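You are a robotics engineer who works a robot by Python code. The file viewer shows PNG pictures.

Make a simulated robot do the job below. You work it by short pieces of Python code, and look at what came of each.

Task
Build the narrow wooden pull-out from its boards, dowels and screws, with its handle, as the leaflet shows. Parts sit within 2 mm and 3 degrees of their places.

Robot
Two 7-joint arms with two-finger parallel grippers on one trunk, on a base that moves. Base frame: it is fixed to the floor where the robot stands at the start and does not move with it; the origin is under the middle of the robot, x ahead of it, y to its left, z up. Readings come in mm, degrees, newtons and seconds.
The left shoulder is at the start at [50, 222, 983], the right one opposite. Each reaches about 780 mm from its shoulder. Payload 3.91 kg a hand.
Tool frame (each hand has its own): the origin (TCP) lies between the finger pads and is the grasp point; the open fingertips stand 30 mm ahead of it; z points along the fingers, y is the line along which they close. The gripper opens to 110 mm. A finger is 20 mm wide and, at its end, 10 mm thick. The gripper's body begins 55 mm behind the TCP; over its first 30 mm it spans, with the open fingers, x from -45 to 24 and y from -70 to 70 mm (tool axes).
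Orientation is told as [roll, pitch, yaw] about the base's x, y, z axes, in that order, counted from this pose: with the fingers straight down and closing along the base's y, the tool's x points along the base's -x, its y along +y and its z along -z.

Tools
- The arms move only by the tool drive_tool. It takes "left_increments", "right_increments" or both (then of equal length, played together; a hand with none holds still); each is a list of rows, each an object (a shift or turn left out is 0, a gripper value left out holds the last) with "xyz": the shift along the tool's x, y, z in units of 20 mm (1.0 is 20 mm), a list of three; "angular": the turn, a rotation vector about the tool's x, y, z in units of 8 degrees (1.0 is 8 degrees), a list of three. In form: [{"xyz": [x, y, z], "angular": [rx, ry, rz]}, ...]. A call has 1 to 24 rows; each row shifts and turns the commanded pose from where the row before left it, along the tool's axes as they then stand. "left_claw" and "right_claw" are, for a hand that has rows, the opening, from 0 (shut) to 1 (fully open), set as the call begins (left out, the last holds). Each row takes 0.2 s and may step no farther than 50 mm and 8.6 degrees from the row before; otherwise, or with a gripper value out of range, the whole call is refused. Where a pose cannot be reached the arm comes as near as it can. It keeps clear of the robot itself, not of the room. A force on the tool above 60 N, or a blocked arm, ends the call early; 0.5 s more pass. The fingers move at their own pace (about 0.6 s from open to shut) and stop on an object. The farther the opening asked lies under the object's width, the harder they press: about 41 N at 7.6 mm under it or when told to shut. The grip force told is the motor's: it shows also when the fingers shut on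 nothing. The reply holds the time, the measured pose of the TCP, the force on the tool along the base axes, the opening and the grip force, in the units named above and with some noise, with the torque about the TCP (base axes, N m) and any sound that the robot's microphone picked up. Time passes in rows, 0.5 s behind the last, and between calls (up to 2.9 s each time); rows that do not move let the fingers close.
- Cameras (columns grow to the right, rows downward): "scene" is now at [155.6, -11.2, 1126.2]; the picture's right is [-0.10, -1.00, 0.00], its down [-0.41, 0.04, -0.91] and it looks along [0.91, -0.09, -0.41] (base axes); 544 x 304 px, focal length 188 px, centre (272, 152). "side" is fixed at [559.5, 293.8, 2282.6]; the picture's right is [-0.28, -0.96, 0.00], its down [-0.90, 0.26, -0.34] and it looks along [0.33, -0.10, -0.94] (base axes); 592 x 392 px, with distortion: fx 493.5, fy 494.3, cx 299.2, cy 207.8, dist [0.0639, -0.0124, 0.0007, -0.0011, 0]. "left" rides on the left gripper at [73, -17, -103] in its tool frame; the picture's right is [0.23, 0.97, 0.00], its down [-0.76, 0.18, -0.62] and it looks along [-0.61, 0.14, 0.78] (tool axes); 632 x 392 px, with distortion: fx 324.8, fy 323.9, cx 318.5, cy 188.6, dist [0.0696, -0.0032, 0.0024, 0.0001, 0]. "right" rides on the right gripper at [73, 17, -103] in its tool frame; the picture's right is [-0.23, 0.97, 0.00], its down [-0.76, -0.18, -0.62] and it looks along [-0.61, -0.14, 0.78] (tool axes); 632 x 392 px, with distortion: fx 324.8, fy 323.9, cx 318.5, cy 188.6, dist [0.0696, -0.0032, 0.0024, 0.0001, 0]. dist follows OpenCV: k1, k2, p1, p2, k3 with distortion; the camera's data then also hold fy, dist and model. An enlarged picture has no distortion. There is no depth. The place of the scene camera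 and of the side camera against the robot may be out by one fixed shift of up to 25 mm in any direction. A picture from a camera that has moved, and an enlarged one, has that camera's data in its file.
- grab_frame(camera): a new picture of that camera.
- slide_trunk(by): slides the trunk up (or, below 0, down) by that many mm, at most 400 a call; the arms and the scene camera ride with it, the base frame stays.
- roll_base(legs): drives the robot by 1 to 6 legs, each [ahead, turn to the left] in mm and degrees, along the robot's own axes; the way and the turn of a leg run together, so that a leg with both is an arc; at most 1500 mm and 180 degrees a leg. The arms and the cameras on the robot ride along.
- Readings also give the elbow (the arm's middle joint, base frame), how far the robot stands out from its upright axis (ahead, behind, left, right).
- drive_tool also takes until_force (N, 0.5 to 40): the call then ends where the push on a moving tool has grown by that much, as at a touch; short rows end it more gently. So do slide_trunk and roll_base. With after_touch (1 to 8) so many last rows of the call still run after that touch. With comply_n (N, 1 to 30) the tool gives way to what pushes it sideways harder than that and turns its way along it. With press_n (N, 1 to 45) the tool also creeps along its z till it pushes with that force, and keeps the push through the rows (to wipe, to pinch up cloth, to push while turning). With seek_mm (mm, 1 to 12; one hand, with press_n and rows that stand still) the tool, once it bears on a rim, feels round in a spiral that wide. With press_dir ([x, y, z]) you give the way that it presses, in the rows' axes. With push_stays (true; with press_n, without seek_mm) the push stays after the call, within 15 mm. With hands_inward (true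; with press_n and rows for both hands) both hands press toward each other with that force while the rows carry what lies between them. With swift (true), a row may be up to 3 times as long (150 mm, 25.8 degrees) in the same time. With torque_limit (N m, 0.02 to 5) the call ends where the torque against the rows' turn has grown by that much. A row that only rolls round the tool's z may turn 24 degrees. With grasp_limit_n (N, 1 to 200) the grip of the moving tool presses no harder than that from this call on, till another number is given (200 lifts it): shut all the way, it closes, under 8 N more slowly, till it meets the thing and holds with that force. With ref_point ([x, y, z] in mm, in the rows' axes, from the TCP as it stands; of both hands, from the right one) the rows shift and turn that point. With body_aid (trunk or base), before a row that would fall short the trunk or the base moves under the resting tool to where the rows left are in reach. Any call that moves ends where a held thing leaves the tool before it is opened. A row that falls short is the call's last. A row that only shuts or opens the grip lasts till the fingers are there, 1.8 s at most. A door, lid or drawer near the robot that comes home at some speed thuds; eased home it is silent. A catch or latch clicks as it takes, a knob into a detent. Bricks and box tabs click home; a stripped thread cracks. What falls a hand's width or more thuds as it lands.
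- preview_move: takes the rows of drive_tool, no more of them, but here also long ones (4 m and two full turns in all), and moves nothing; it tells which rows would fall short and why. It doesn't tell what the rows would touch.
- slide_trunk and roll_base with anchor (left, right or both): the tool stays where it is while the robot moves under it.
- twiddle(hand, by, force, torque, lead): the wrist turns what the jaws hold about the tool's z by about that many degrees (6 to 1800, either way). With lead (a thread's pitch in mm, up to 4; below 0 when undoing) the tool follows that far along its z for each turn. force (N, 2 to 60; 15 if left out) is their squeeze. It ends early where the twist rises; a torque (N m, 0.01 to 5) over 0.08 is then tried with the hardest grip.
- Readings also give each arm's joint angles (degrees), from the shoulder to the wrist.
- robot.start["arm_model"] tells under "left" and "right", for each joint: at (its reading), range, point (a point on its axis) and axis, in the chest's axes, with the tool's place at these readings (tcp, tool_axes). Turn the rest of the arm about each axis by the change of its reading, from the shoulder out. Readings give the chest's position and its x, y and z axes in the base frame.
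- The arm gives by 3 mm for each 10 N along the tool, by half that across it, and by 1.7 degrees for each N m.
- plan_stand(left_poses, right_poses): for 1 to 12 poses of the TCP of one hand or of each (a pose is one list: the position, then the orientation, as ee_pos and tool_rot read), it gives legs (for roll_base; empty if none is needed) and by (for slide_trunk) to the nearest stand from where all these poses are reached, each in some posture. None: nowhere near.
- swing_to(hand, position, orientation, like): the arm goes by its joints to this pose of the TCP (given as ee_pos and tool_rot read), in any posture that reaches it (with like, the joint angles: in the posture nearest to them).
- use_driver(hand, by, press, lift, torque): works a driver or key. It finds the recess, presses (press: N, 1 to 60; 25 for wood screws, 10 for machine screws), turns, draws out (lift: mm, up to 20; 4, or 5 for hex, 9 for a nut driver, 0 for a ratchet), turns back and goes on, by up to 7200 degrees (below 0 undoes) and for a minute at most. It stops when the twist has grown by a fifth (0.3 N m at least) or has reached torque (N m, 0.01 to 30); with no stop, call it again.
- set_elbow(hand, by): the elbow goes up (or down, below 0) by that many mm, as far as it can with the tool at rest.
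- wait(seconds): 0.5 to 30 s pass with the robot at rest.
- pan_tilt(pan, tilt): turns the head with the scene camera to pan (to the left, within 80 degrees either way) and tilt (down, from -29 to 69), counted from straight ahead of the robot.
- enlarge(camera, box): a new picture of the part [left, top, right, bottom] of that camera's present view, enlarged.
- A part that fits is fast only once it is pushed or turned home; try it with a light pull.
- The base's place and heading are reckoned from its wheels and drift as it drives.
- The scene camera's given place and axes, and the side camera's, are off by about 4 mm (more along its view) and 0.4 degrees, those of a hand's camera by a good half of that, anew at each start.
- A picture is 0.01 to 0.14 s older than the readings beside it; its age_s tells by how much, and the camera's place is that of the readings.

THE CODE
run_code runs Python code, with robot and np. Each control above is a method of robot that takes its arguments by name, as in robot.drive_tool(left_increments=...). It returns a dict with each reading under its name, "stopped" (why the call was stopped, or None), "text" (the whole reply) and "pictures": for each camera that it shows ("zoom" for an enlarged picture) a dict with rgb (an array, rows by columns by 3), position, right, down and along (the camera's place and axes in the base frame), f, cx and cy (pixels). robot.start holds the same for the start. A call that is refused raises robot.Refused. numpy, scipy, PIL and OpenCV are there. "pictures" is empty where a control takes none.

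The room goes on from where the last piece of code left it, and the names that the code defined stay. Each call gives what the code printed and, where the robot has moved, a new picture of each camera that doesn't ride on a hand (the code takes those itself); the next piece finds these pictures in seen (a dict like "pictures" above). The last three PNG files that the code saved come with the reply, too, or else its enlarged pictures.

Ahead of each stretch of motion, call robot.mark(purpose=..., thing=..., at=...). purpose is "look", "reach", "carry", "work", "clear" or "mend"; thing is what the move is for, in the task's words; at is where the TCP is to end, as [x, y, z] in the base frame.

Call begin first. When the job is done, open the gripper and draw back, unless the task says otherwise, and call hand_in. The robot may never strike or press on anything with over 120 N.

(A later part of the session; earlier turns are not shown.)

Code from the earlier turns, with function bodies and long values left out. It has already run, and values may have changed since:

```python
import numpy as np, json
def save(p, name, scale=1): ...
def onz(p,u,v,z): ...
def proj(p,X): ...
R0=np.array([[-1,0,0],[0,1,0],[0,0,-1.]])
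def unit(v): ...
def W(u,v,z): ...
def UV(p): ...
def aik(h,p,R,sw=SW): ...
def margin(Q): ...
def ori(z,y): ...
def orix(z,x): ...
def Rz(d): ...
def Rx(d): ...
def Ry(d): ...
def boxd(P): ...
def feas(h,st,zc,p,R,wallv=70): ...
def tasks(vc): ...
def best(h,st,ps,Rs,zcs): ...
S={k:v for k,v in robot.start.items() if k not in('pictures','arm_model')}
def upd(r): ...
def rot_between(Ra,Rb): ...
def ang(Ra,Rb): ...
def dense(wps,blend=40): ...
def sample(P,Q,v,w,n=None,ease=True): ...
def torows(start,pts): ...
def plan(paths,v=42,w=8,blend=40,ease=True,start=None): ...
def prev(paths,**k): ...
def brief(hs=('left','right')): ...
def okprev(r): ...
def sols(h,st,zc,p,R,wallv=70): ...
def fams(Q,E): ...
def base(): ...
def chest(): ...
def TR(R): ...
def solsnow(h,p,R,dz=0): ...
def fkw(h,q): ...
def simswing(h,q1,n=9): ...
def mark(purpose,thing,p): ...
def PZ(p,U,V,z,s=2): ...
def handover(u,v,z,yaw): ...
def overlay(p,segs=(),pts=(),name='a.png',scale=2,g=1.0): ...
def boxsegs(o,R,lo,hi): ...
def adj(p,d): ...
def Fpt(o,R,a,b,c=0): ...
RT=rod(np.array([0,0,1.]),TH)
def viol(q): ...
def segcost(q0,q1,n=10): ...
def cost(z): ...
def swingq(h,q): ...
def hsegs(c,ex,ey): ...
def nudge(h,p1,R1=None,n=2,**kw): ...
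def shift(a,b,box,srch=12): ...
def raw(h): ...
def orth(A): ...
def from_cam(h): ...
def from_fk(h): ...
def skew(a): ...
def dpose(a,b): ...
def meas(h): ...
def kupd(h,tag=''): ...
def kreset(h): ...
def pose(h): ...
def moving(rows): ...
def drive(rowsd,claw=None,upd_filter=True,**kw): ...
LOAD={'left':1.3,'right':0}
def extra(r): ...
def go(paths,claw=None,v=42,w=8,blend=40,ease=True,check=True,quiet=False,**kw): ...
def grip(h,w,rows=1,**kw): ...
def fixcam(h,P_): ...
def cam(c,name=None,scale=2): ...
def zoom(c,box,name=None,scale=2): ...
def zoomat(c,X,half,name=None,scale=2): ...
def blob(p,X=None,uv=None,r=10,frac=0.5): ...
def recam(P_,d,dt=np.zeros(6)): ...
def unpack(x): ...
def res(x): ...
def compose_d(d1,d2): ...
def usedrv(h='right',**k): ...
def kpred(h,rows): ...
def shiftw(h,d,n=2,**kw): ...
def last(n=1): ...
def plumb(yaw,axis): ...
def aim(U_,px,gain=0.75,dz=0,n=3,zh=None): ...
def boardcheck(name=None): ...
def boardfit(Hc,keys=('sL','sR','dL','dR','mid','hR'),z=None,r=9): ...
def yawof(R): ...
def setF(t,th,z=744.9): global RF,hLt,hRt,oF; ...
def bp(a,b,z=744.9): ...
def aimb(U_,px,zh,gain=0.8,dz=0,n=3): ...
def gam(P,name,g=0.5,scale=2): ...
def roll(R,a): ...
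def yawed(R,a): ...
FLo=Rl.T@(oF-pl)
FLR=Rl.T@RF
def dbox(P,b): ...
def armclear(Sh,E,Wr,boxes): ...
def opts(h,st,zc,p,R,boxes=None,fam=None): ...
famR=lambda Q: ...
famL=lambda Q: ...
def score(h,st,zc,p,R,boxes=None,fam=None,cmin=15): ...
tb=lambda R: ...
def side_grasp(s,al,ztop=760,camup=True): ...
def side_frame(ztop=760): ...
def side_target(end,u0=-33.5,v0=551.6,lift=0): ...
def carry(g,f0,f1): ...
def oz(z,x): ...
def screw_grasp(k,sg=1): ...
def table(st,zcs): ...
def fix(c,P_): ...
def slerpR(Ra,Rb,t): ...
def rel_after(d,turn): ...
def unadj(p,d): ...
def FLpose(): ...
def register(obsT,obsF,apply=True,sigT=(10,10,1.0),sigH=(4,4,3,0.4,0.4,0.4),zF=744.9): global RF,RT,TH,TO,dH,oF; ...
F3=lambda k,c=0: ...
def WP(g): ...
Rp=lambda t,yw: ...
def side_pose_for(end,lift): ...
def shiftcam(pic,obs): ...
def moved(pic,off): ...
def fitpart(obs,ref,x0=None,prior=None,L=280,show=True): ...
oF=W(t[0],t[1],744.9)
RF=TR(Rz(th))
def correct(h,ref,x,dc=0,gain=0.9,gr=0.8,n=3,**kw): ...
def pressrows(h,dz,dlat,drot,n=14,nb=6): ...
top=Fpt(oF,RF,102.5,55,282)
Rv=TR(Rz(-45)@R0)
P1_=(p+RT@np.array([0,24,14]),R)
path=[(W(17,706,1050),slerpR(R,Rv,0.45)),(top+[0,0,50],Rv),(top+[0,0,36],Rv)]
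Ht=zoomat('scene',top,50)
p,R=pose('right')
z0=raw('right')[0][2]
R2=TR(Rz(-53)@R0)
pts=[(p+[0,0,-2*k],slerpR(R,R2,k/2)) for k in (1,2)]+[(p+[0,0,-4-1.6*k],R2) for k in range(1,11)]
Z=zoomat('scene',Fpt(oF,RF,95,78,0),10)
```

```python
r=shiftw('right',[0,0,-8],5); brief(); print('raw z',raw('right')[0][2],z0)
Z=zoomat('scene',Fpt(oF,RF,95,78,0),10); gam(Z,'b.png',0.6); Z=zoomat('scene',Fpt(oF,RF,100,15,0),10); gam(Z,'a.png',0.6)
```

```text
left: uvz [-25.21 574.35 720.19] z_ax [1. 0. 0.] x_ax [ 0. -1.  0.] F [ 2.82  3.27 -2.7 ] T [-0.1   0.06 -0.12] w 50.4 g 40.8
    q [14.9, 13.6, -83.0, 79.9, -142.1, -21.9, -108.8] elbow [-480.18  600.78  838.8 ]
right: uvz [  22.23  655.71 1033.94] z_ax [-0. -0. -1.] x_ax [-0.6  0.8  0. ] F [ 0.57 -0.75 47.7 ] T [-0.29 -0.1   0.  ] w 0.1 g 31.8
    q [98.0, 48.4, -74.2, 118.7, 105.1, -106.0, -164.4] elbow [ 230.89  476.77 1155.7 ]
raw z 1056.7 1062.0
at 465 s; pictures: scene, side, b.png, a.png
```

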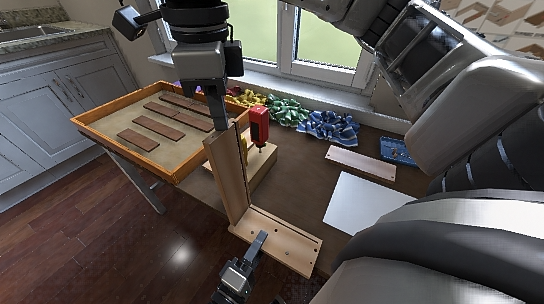

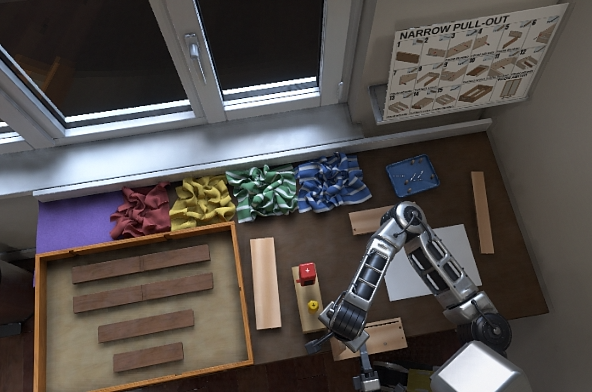

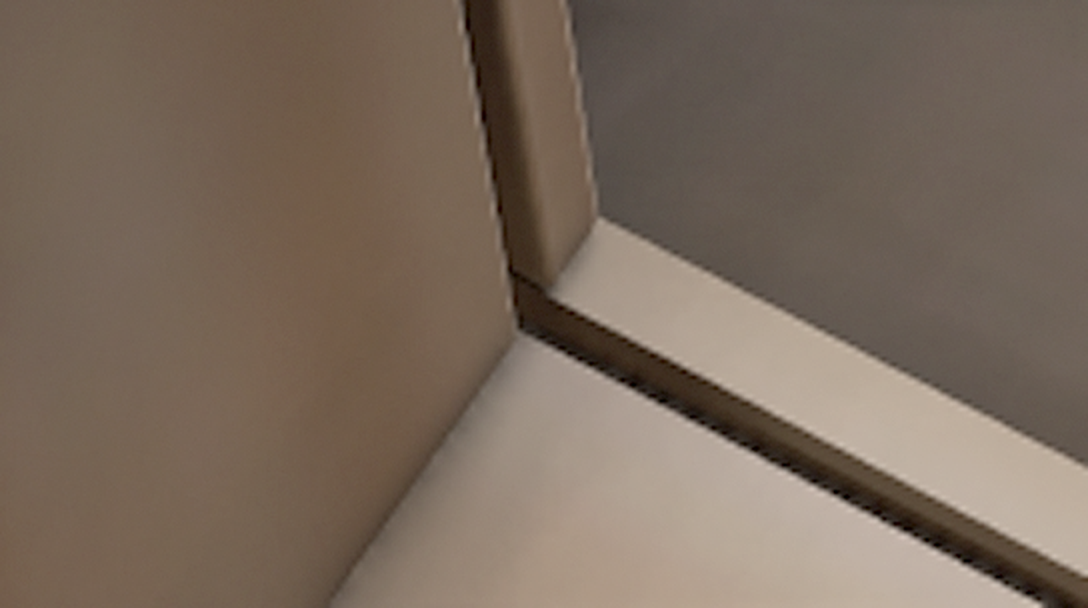

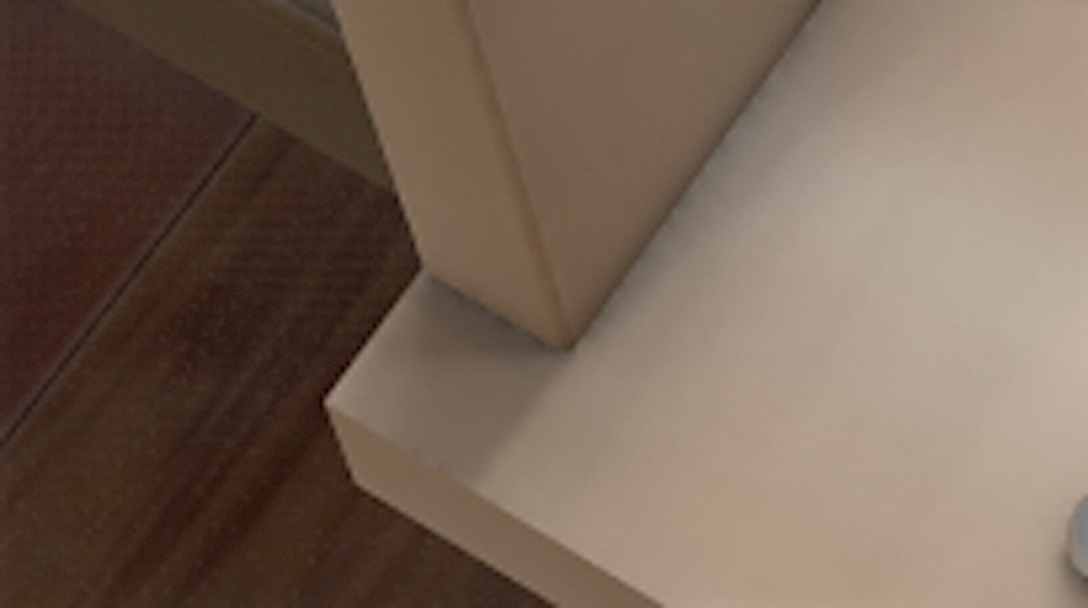

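```python
p,R=pose('right')
gs=screw_grasp('s1'); print(gs[0],np.degrees(np.arctan2(-gs[1][1,0],-gs[1][0,0])))
Ry_=lambda a:TR(Rz(a)@R0)
hovS=W(gs[0][0],gs[0][1],800)
pathR=[(p+[0,0,42],R),(W(150,570,1060),Ry_(-115)),(W(300,460,970),Ry_(-185)),(W(440,370,860),Ry_(-250)),(hovS,TR(gs[1]))]
print(prev({'right':pathR+[WP(gs)]},blend=25)['text'][:400])
pl,Rl=pose('left')
def left_for(o_uvz,Rt):
    "left TCP pose that puts the front's origin/axes there (table coords)"
    Rl_=TR(Rt)@FLR.T; return W(*o_uvz)-Rl_@FLo,Rl_
RP2=Rx(180)
P2o=np.array([3,742.5,1010.]); pP2=left_for(P2o,RP2); print(UV(pP2[0]))
rl=lambda a:TR(Rx(-a))@FLR.T
pathL=[(pl+RT@np.array([-14,0,3]),Rl),(W(-42,590,790),rl(12)),(W(-42,650,950),rl(60)),(W(-40,700,1062),rl(115)),(W(-20,720,1070),rl(165)),(pP2[0]+[0,0,22],pP2[1]),(pP2[0]+[0,0,6],pP2[1])]
print(prev({'left':pathL},blend=20,v=30,w=6)['text'][:400])
```

```text
[510.94 330.86 763.5 ] 82.02724148592834
every row is in reach
[   9.51  720.7  1036.04]
every row is in reach
at 467 s; pictures: scene, side
```

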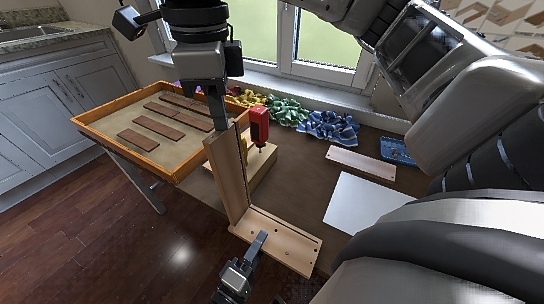

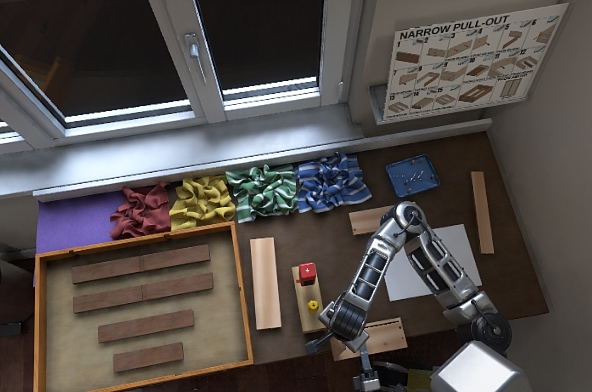

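```python
Z1=zoomat('side',W(560,350,990),90); save(Z1,'a.png',2)
for X in ([580,440,995],[580,300,995],[560,331,990]): print(X,proj(Z1,W(*X))*2)
H0=cam('scene','b.png')
for X in ([580,440,995],[580,300,995]): print(X,proj(H0,W(*X))*2)
```

```text
[580, 440, 995] [386.44 376.63]
[580, 300, 995] [696.74 329.24]
[560, 331, 990] [637.07 384.99]
[580, 440, 995] [778.64 129.4 ]
[580, 300, 995] [881.42 145.73]
at 470 s; pictures: a.png, b.png
```

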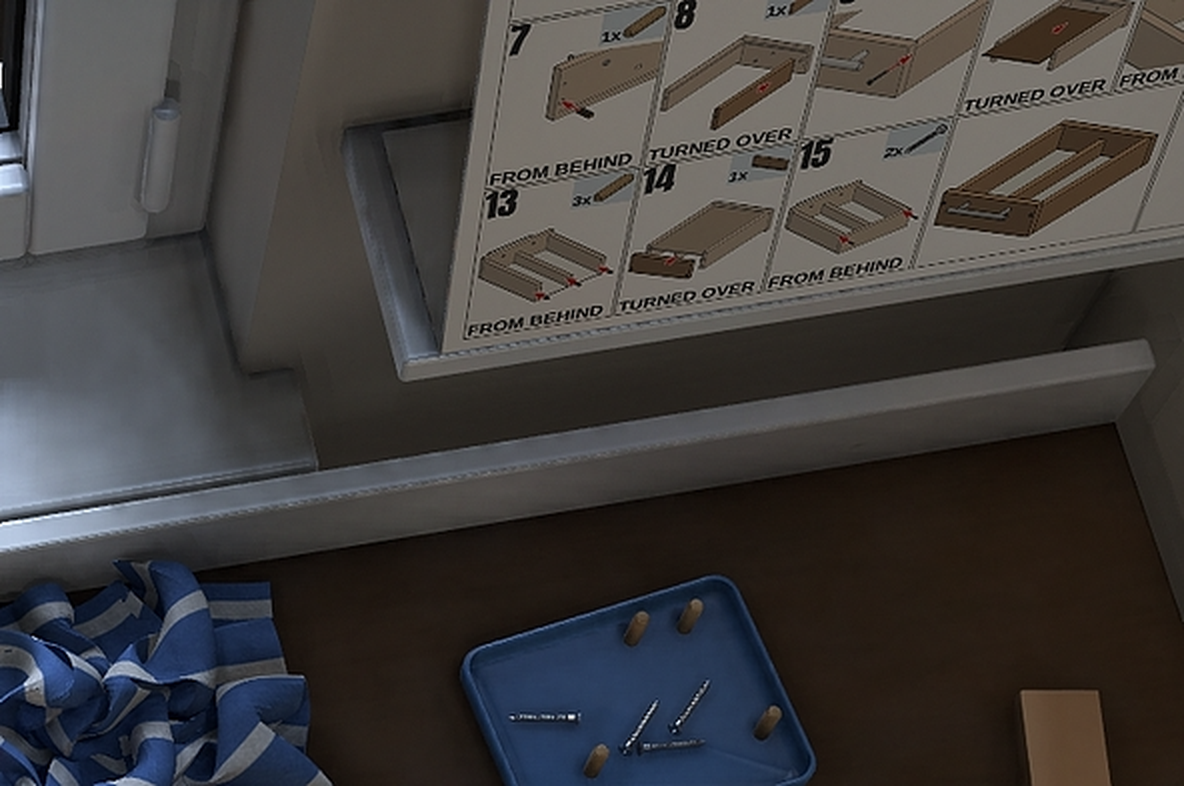

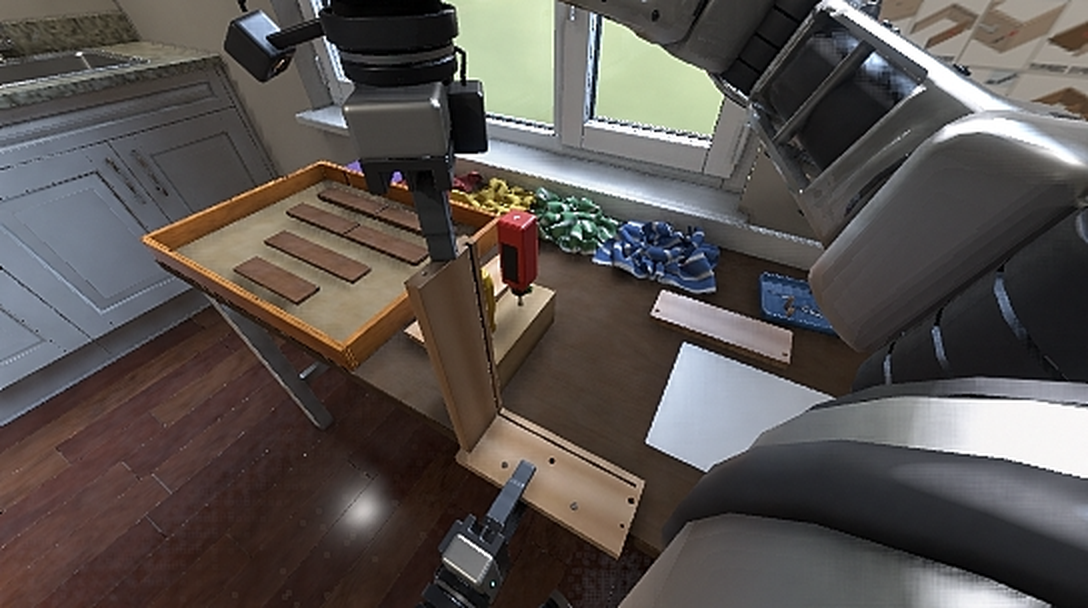

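```python
mark('reach','wood screw',W(*gs[0]))
go({'right':pathR[:2]},claw={'right':14},v=36,blend=20,ease=True); kreset('right')
mark('carry','front with its side',pP2[0])
LOAD['left']=5.3
rows=plan({'right':pathR[2:],'left':pathL},v=34,w=7,blend=20); n=len(rows['left']); print(n)
r=prev({'right':pathR[2:],'left':pathL},v=34,w=7,blend=20); print(r['text'][:200]); assert okprev(r)
h=n//2
drive({k:rows[k][:h] for k in rows}); brief(); H0=cam('scene','a.png')
```

```text
right: uvz [ 148.72  569.65 1059.57] z_ax [ 0.  0. -1.] x_ax [0.43 0.9  0.  ] F [-0.36  0.67  0.6 ] T [-0.    0.04  0.01] w 13.7 g 0.2
    q [99.4, 78.1, -73.0, 123.1, 106.6, -110.5, -127.3] elbow [ 257.01  323.59 1142.1 ]
29
every row is in reach
left: uvz [ -38.47  674.78 1005.41] z_ax [ 1.   -0.01 -0.  ] x_ax [ 0.   -0.03  1.  ] F [-0.31 -1.03 -5.5 ] T [-0.36  0.22  0.02] w 50.4 g 41.2
    q [8.2, 0.4, -35.6, 125.4, -132.5, 49.7, -31.1] elbow [-425.91  562.29  830.5 ]
right: uvz [322.93 444.99 953.86] z_ax [-0.01 -0.01 -1.  ] x_ax [ 0.97 -0.26 -0.  ] F [ 0.28  0.23 -0.2 ] T [ 0.01 -0.01 -0.01] w 13.7 g 0.0
    q [93.0, 107.4, -87.9, 107.8, 90.8, -95.5, -95.6] elbow [ 204.23  187.01 1121.3 ]
at 477 s; pictures: scene, side, a.png
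```

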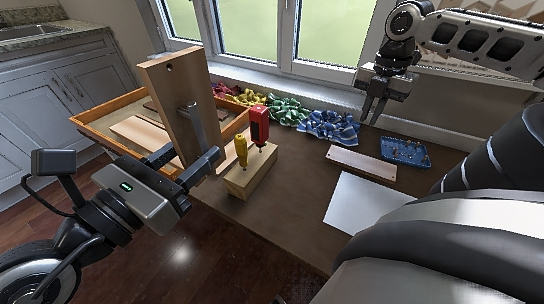

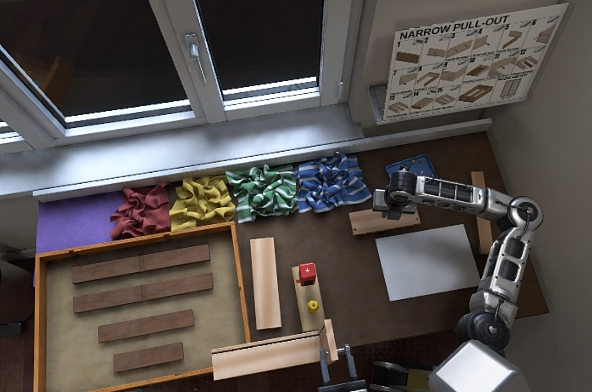

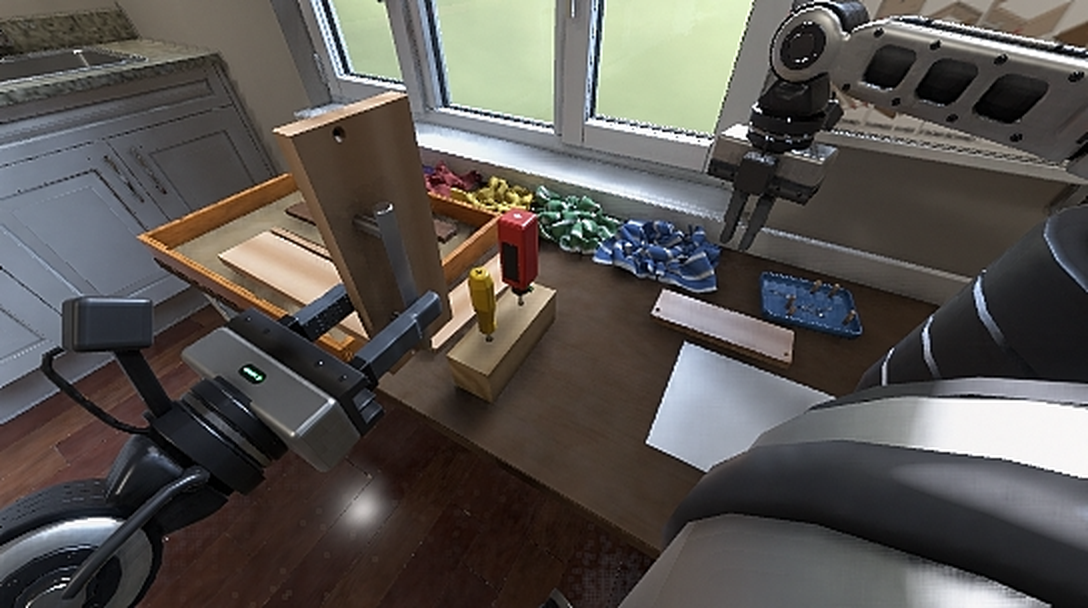

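```python
go({'right':pathR[3:],'left':pathL[3:]},v=30,w=7,blend=20)
H0=cam('scene','a.png'); U1=zoomat('right',W(511,335,735),110,'b.png'); ZS=zoomat('side',W(520,330,900),70,'c.png')
```

```text
right: uvz [509.86 332.71 798.65] z_ax [ 0. -0. -1.] x_ax [-0.14 -0.99  0.  ] F [-0.38 -0.24 -0.1 ] T [ 0.   -0.03  0.02] w 13.7 g 0.0
    q [79.3, 85.3, -122.0, 38.4, 125.3, -64.3, -67.7] elbow [ 247.87  282.31 1100.5 ]
left: uvz [   9.17  721.36 1040.75] z_ax [1. 0. 0.] x_ax [-0.    1.    0.01] F [-0.18 -0.22 -4.7 ] T [0.11 0.15 0.  ] w 50.5 g 40.9
    q [22.5, -4.9, -34.5, 113.3, -131.9, 49.9, 64.2] elbow [-374.05  616.35  854.2 ]
at 483 s; pictures: scene, side, a.png, b.png, c.png
```

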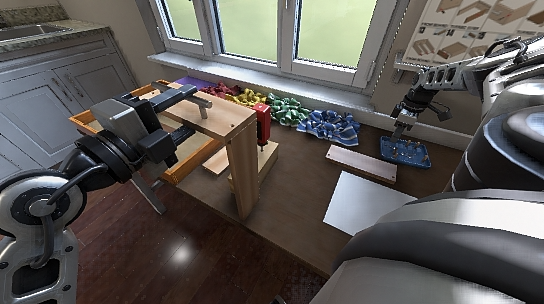

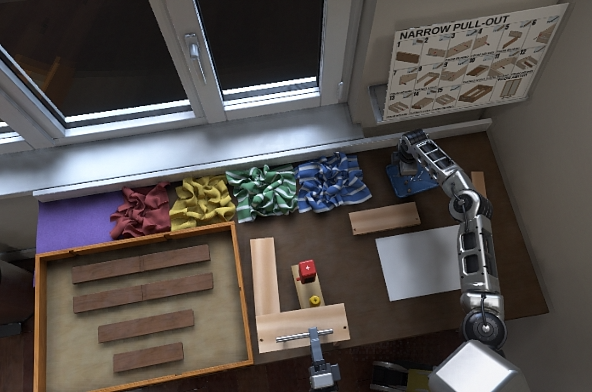

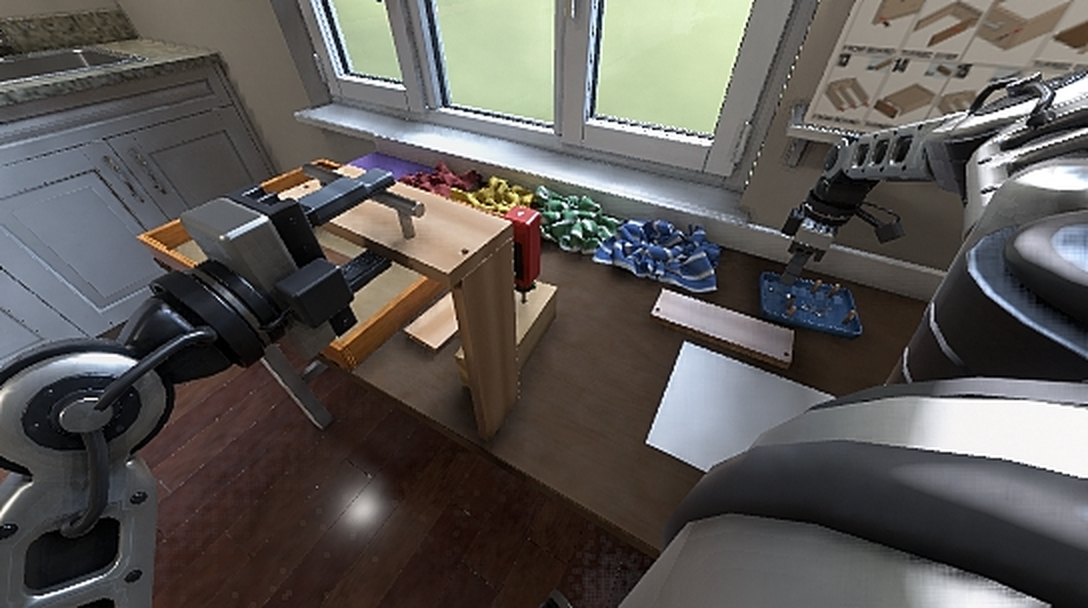

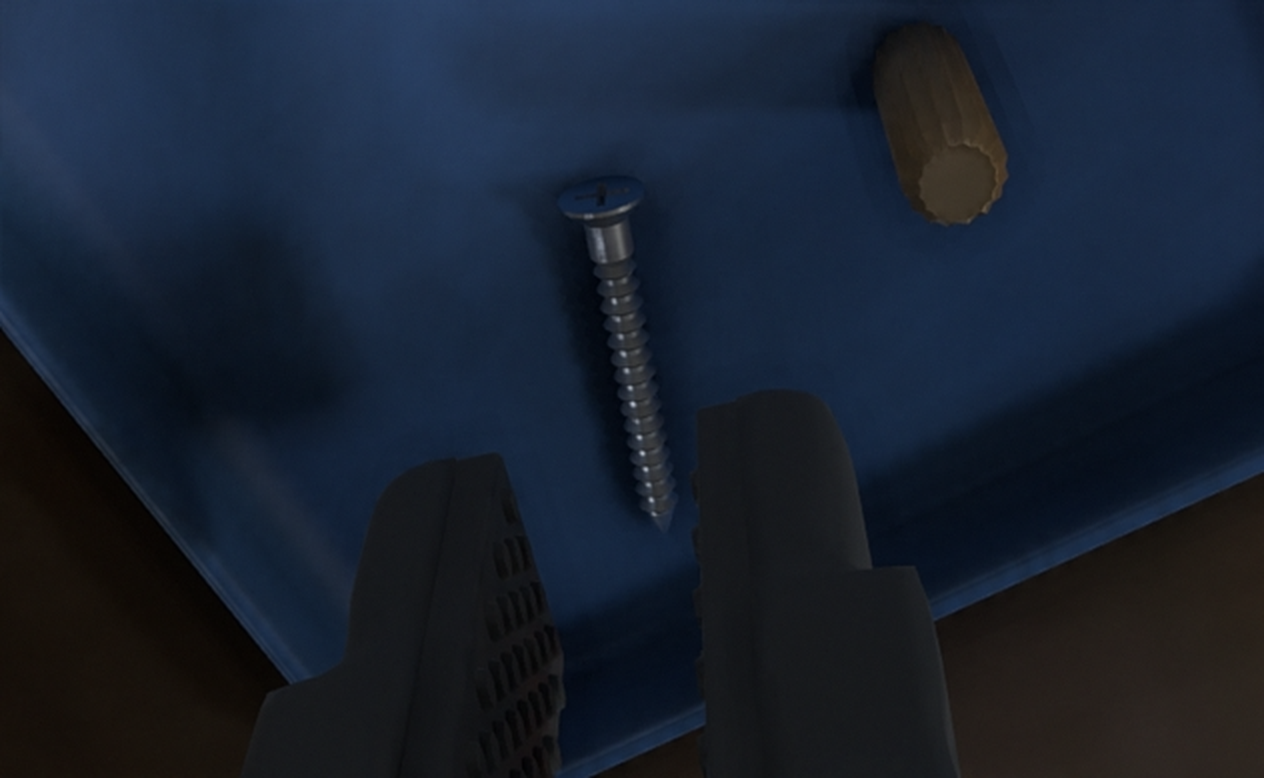

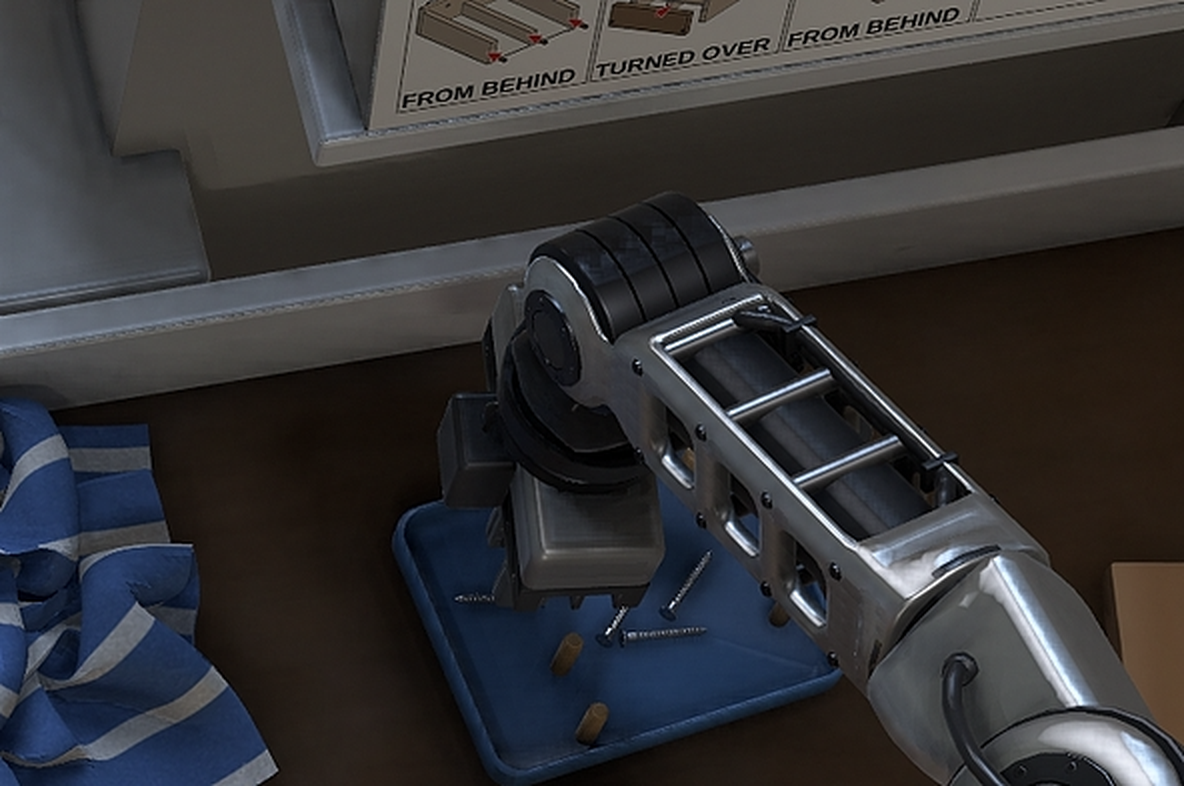

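```python
hd=onz(U1,601/2,196/2,737); tp=onz(U1,665/2,532/2,734.3); print(UV(hd),UV(tp),np.linalg.norm(tp-hd))
r=shiftw('left',[0,0,-10],8,until_force=4); brief(['left'])
pl,Rl=pose('left'); print('side foot',UV(pl+Rl@(FLo+FLR@[49.4,102.5,280])))
Z=zoomat('scene',W(50,640,735),35); gam(Z,'a.png',0.7)
Z2=zoomat('scene',W(31,640,1025),60); gam(Z2,'b.png',0.8)
Z3=zoomat('side',W(31,640,1025),12); gam(Z3,'c.png',0.7)
```

```text
[506.6  316.65 737.  ] [513.74 351.13 734.3 ] 35.31280782676371
STOPPED stopped in row 7 (left hand): the force on the tool changed by as much as was asked; the c
left: uvz [   8.03  721.6  1037.  ] z_ax [1.   0.   0.01] x_ax [-0.    1.    0.01] F [-1.22  0.19  0.2 ] T [-0.12 -0.02  0.01] w 50.5 g 40.9
    q [21.8, -4.5, -34.5, 113.3, -131.3, 49.1, 63.4] elbow [-380.39  616.58  854.5 ]
side foot [ 52.65 644.23 730.35]
at 488 s; pictures: scene, side, a.png, b.png, c.png
```

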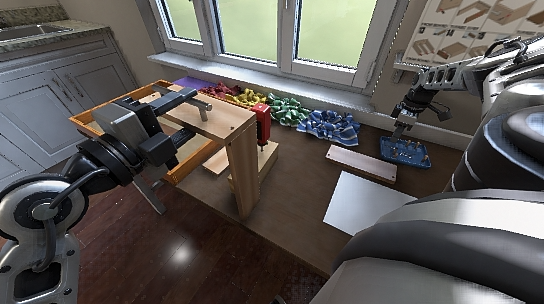

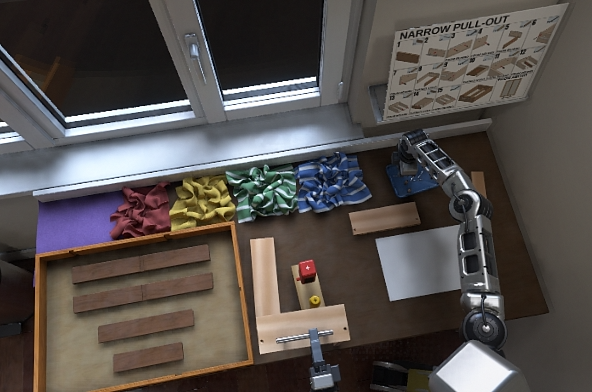

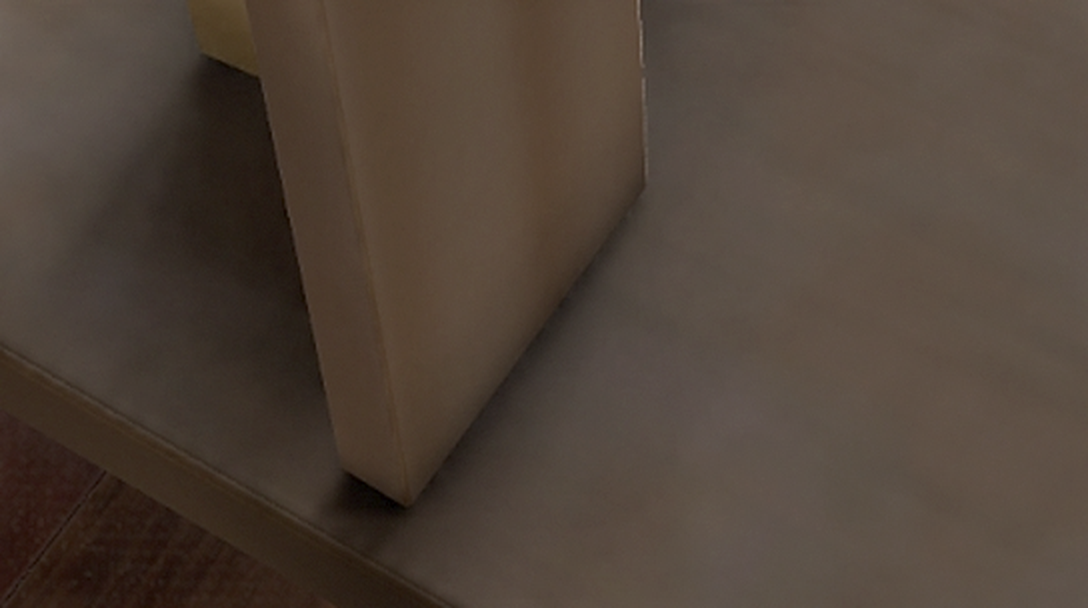

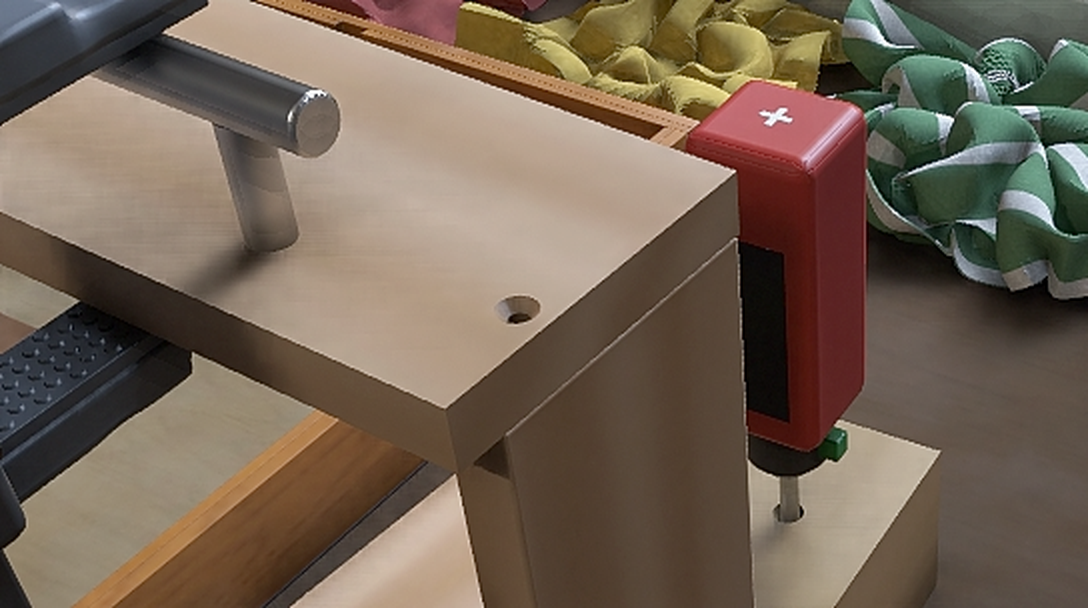

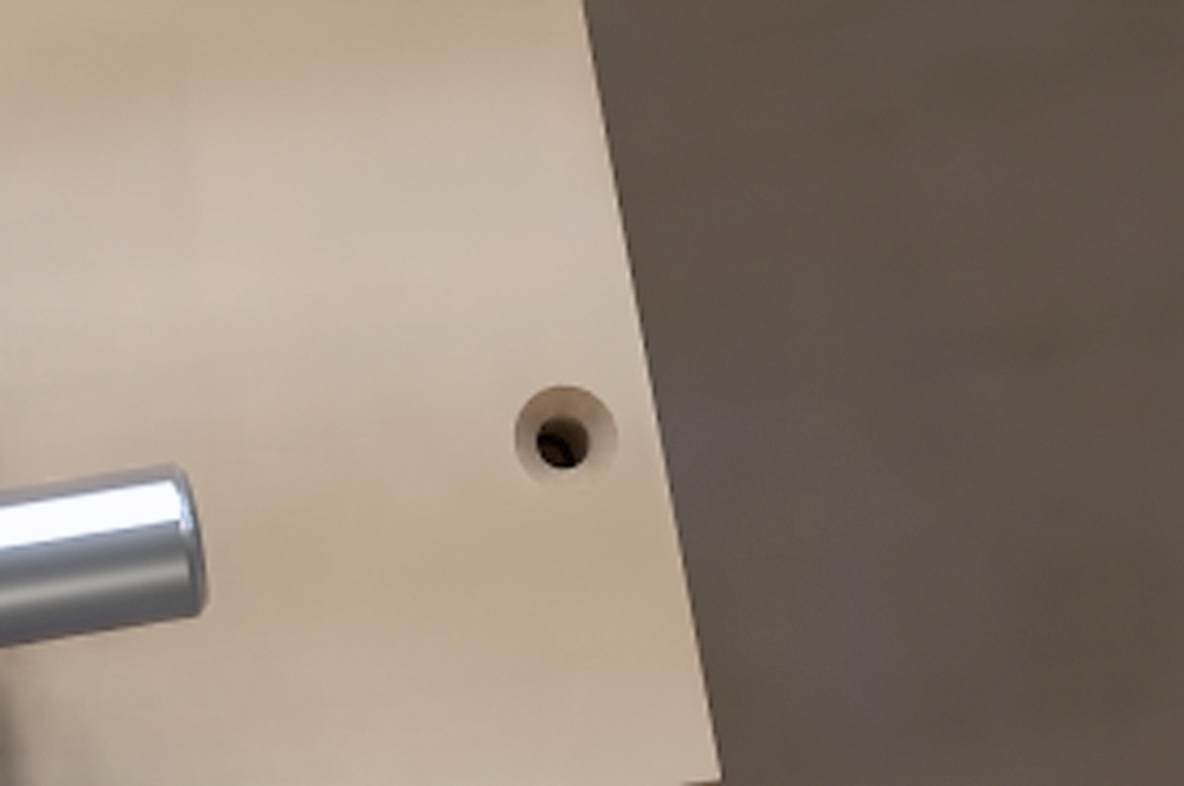

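```python
LOAD['left']=0
def screw_pose(hd,tp,z,off=14.5):
    d=tp-hd; d[2]=0; d=unit(d); c=hd+d*off; c[2]=z; return c,oz([0,0,-1],-d)
ps,Rs=screw_pose(hd,tp,767); mark('reach','wood screw',ps-[0,0,4])
go({'right':[(ps,Rs)]},v=9,w=2)
p,R=pose('right'); U1=zoomat('right',p+R@[5,0,30],80,'a.png')
for X in (hd,tp): print(proj(U1,X)*2)
```

```text
right: uvz [509.81 329.87 766.51] z_ax [ 0. -0. -1.] x_ax [-0.2  -0.98  0.  ] F [0.77 0.37 0.  ] T [ 0.02 -0.01 -0.01] w 13.7 g 0.0
    q [66.1, 79.3, -122.6, 30.5, 140.4, -61.0, -70.6] elbow [ 252.52  307.62 1085.3 ]
[603.84 253.28]
[737.97 737.23]
at 490 s; pictures: scene, side, a.png
```

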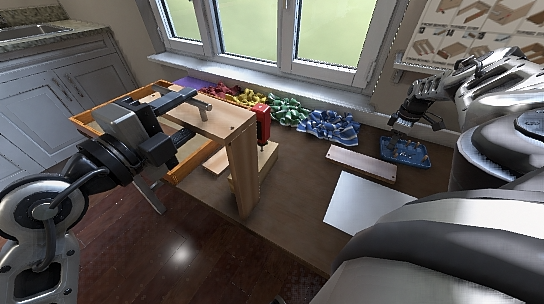

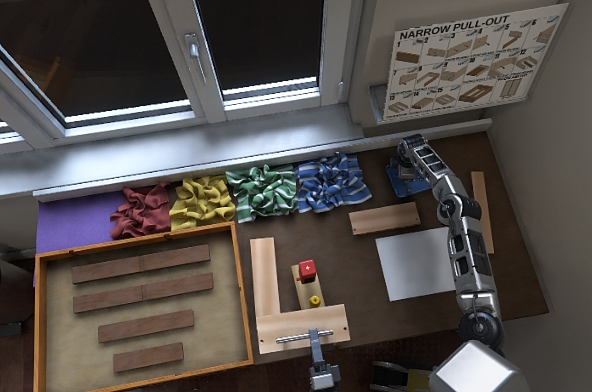

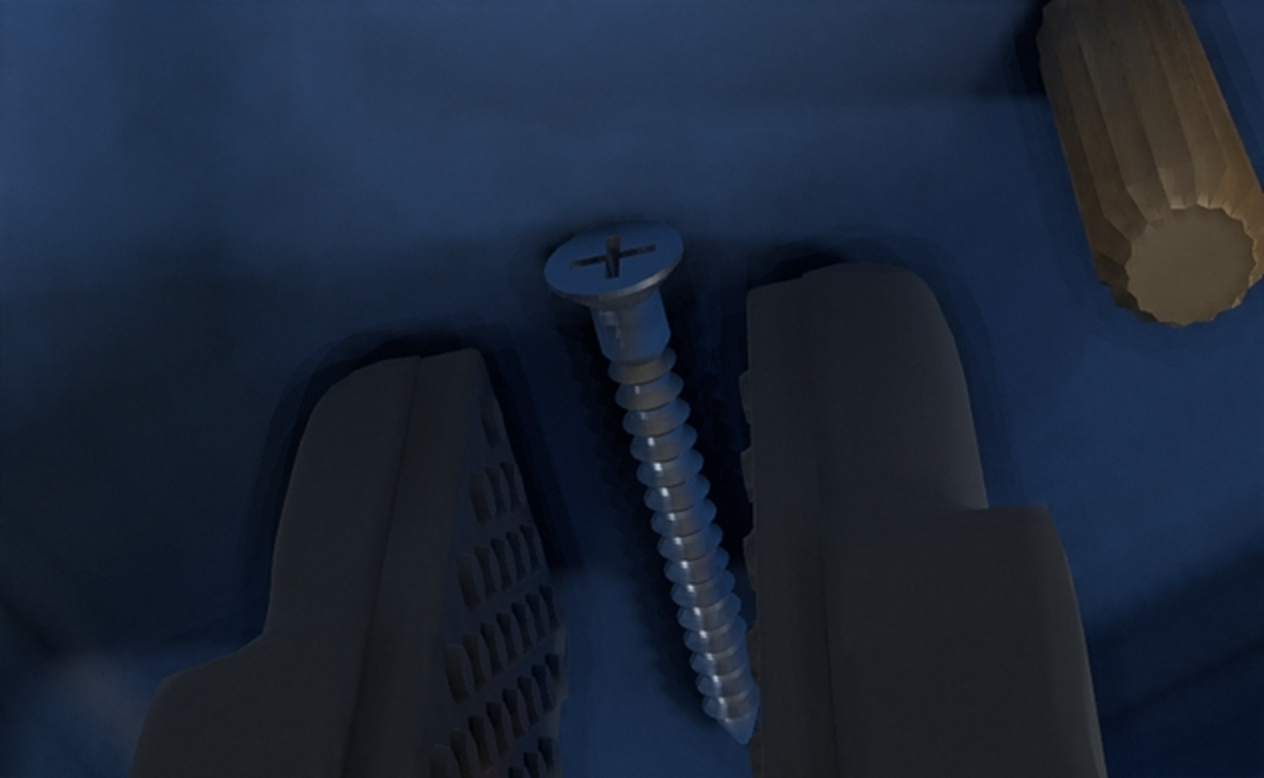

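```python
p,R=pose('right'); hd=onz(U1,614/2,258/2,737); tp=onz(U1,745/2,743/2,734.3); print(R.T@(hd-p),R.T@(tp-p))
ps,Rs=screw_pose(hd,tp,760); d=ps-p; print(R.T@d)
pts=[(p+np.r_[d[:2]*min(1,k/2)*0.8,-0.9*k],R) for k in range(1,9)]
r=drive({'right':torows((p,R),pts)},until_force=2.5); brief(['right'])
p,R=pose('right'); U1=zoomat('right',p+R@[5,0,30],80,'a.png')
```

```text
[13.11  1.04 29.55] [-22.26   0.74  32.15]
[-1.32  0.89  6.51]
STOPPED stopped in row 6 (right hand): the force on the tool changed by as much as was asked; the 
right: uvz [509.21 331.56 763.68] z_ax [ 0. -0. -1.] x_ax [-0.2  -0.98  0.  ] F [ 0.34  0.73 -0.1 ] T [ 0.03 -0.01 -0.03] w 13.7 g 0.0
    q [65.9, 79.1, -122.4, 30.8, 140.3, -60.6, -70.2] elbow [ 251.2   311.12 1080.4 ]
at 494 s; pictures: scene, side, a.png
```

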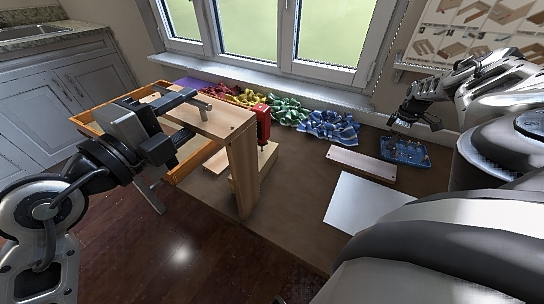

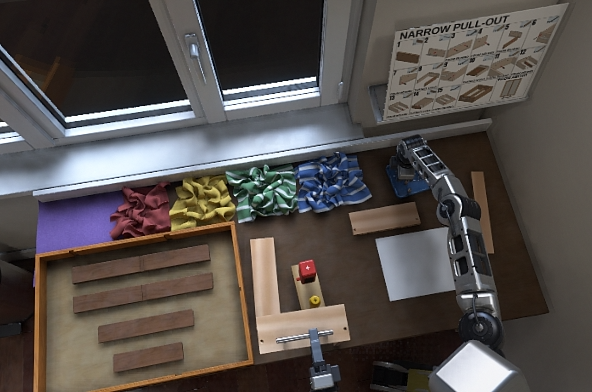

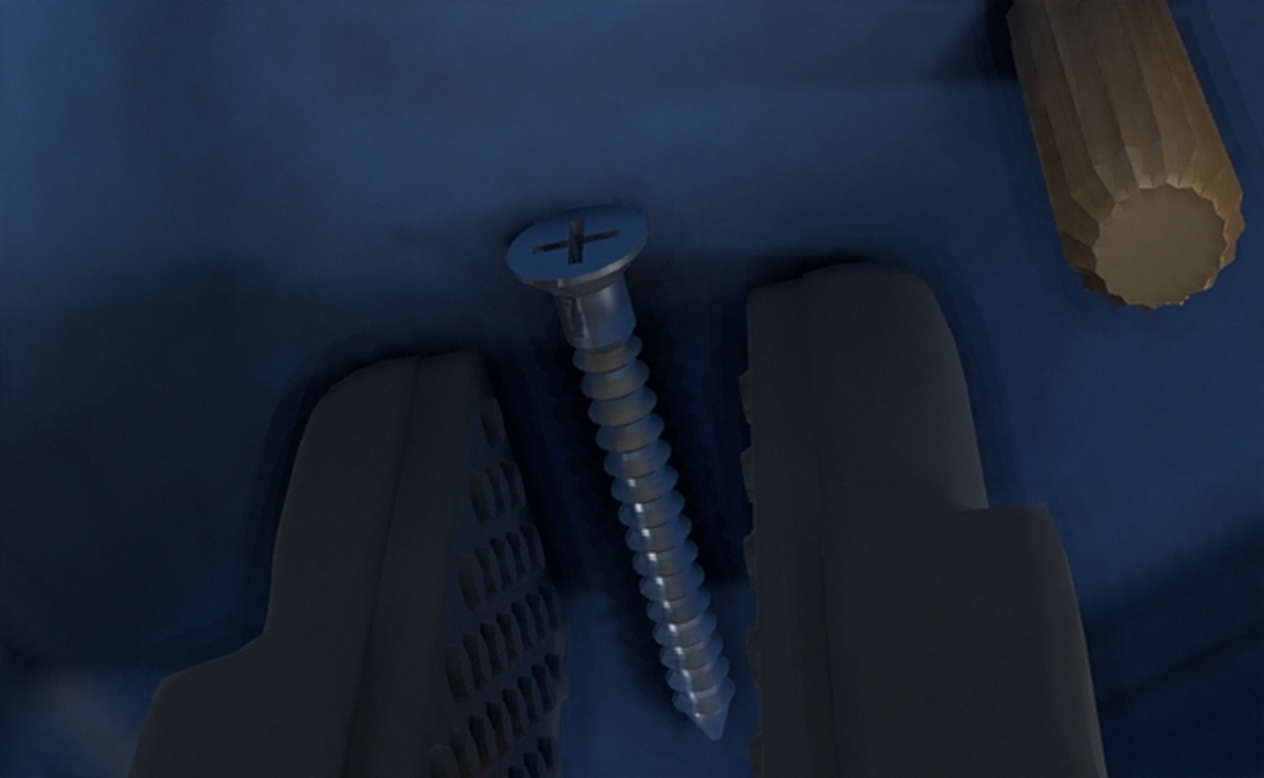

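```python
hd=onz(U1,576/2,243/2,737.2); tp=onz(U1,716/2,739/2,734.5); p,R=pose('right'); print(R.T@(hd-p),R.T@(tp-p))
grip('right',0,rows=2)
Ua=zoomat('right',p+R@[5,0,30],80,'a.png')
mark('carry','wood screw',W(55,631,1045))
go({'right':[(p+[0,0,45],R)]},v=15)
p,R=pose('right'); U1=zoomat('right',p+R@[5,0,30],80,'b.png'); Z=zoomat('scene',p+R@[0,0,28],12); gam(Z,'c.png',0.6)
```

```text
[15.74 -0.31 26.51] [-19.47  -0.55  29.15]
right width 2.5 grip 40.9 F [ 0.11 -0.09  0.  ] T [ 0.01 -0.01 -0.02]
right: uvz [509.06 332.81 809.05] z_ax [ 0. -0. -1.] x_ax [-0.2  -0.98  0.  ] F [-0.32  0.17 -0.1 ] T [0.04 0.04 0.02] w 2.5 g 40.7
    q [80.4, 87.0, -118.4, 40.2, 120.3, -66.2, -62.5] elbow [ 248.94  277.08 1107.7 ]
at 498 s; pictures: scene, side, a.png, b.png, c.png
```

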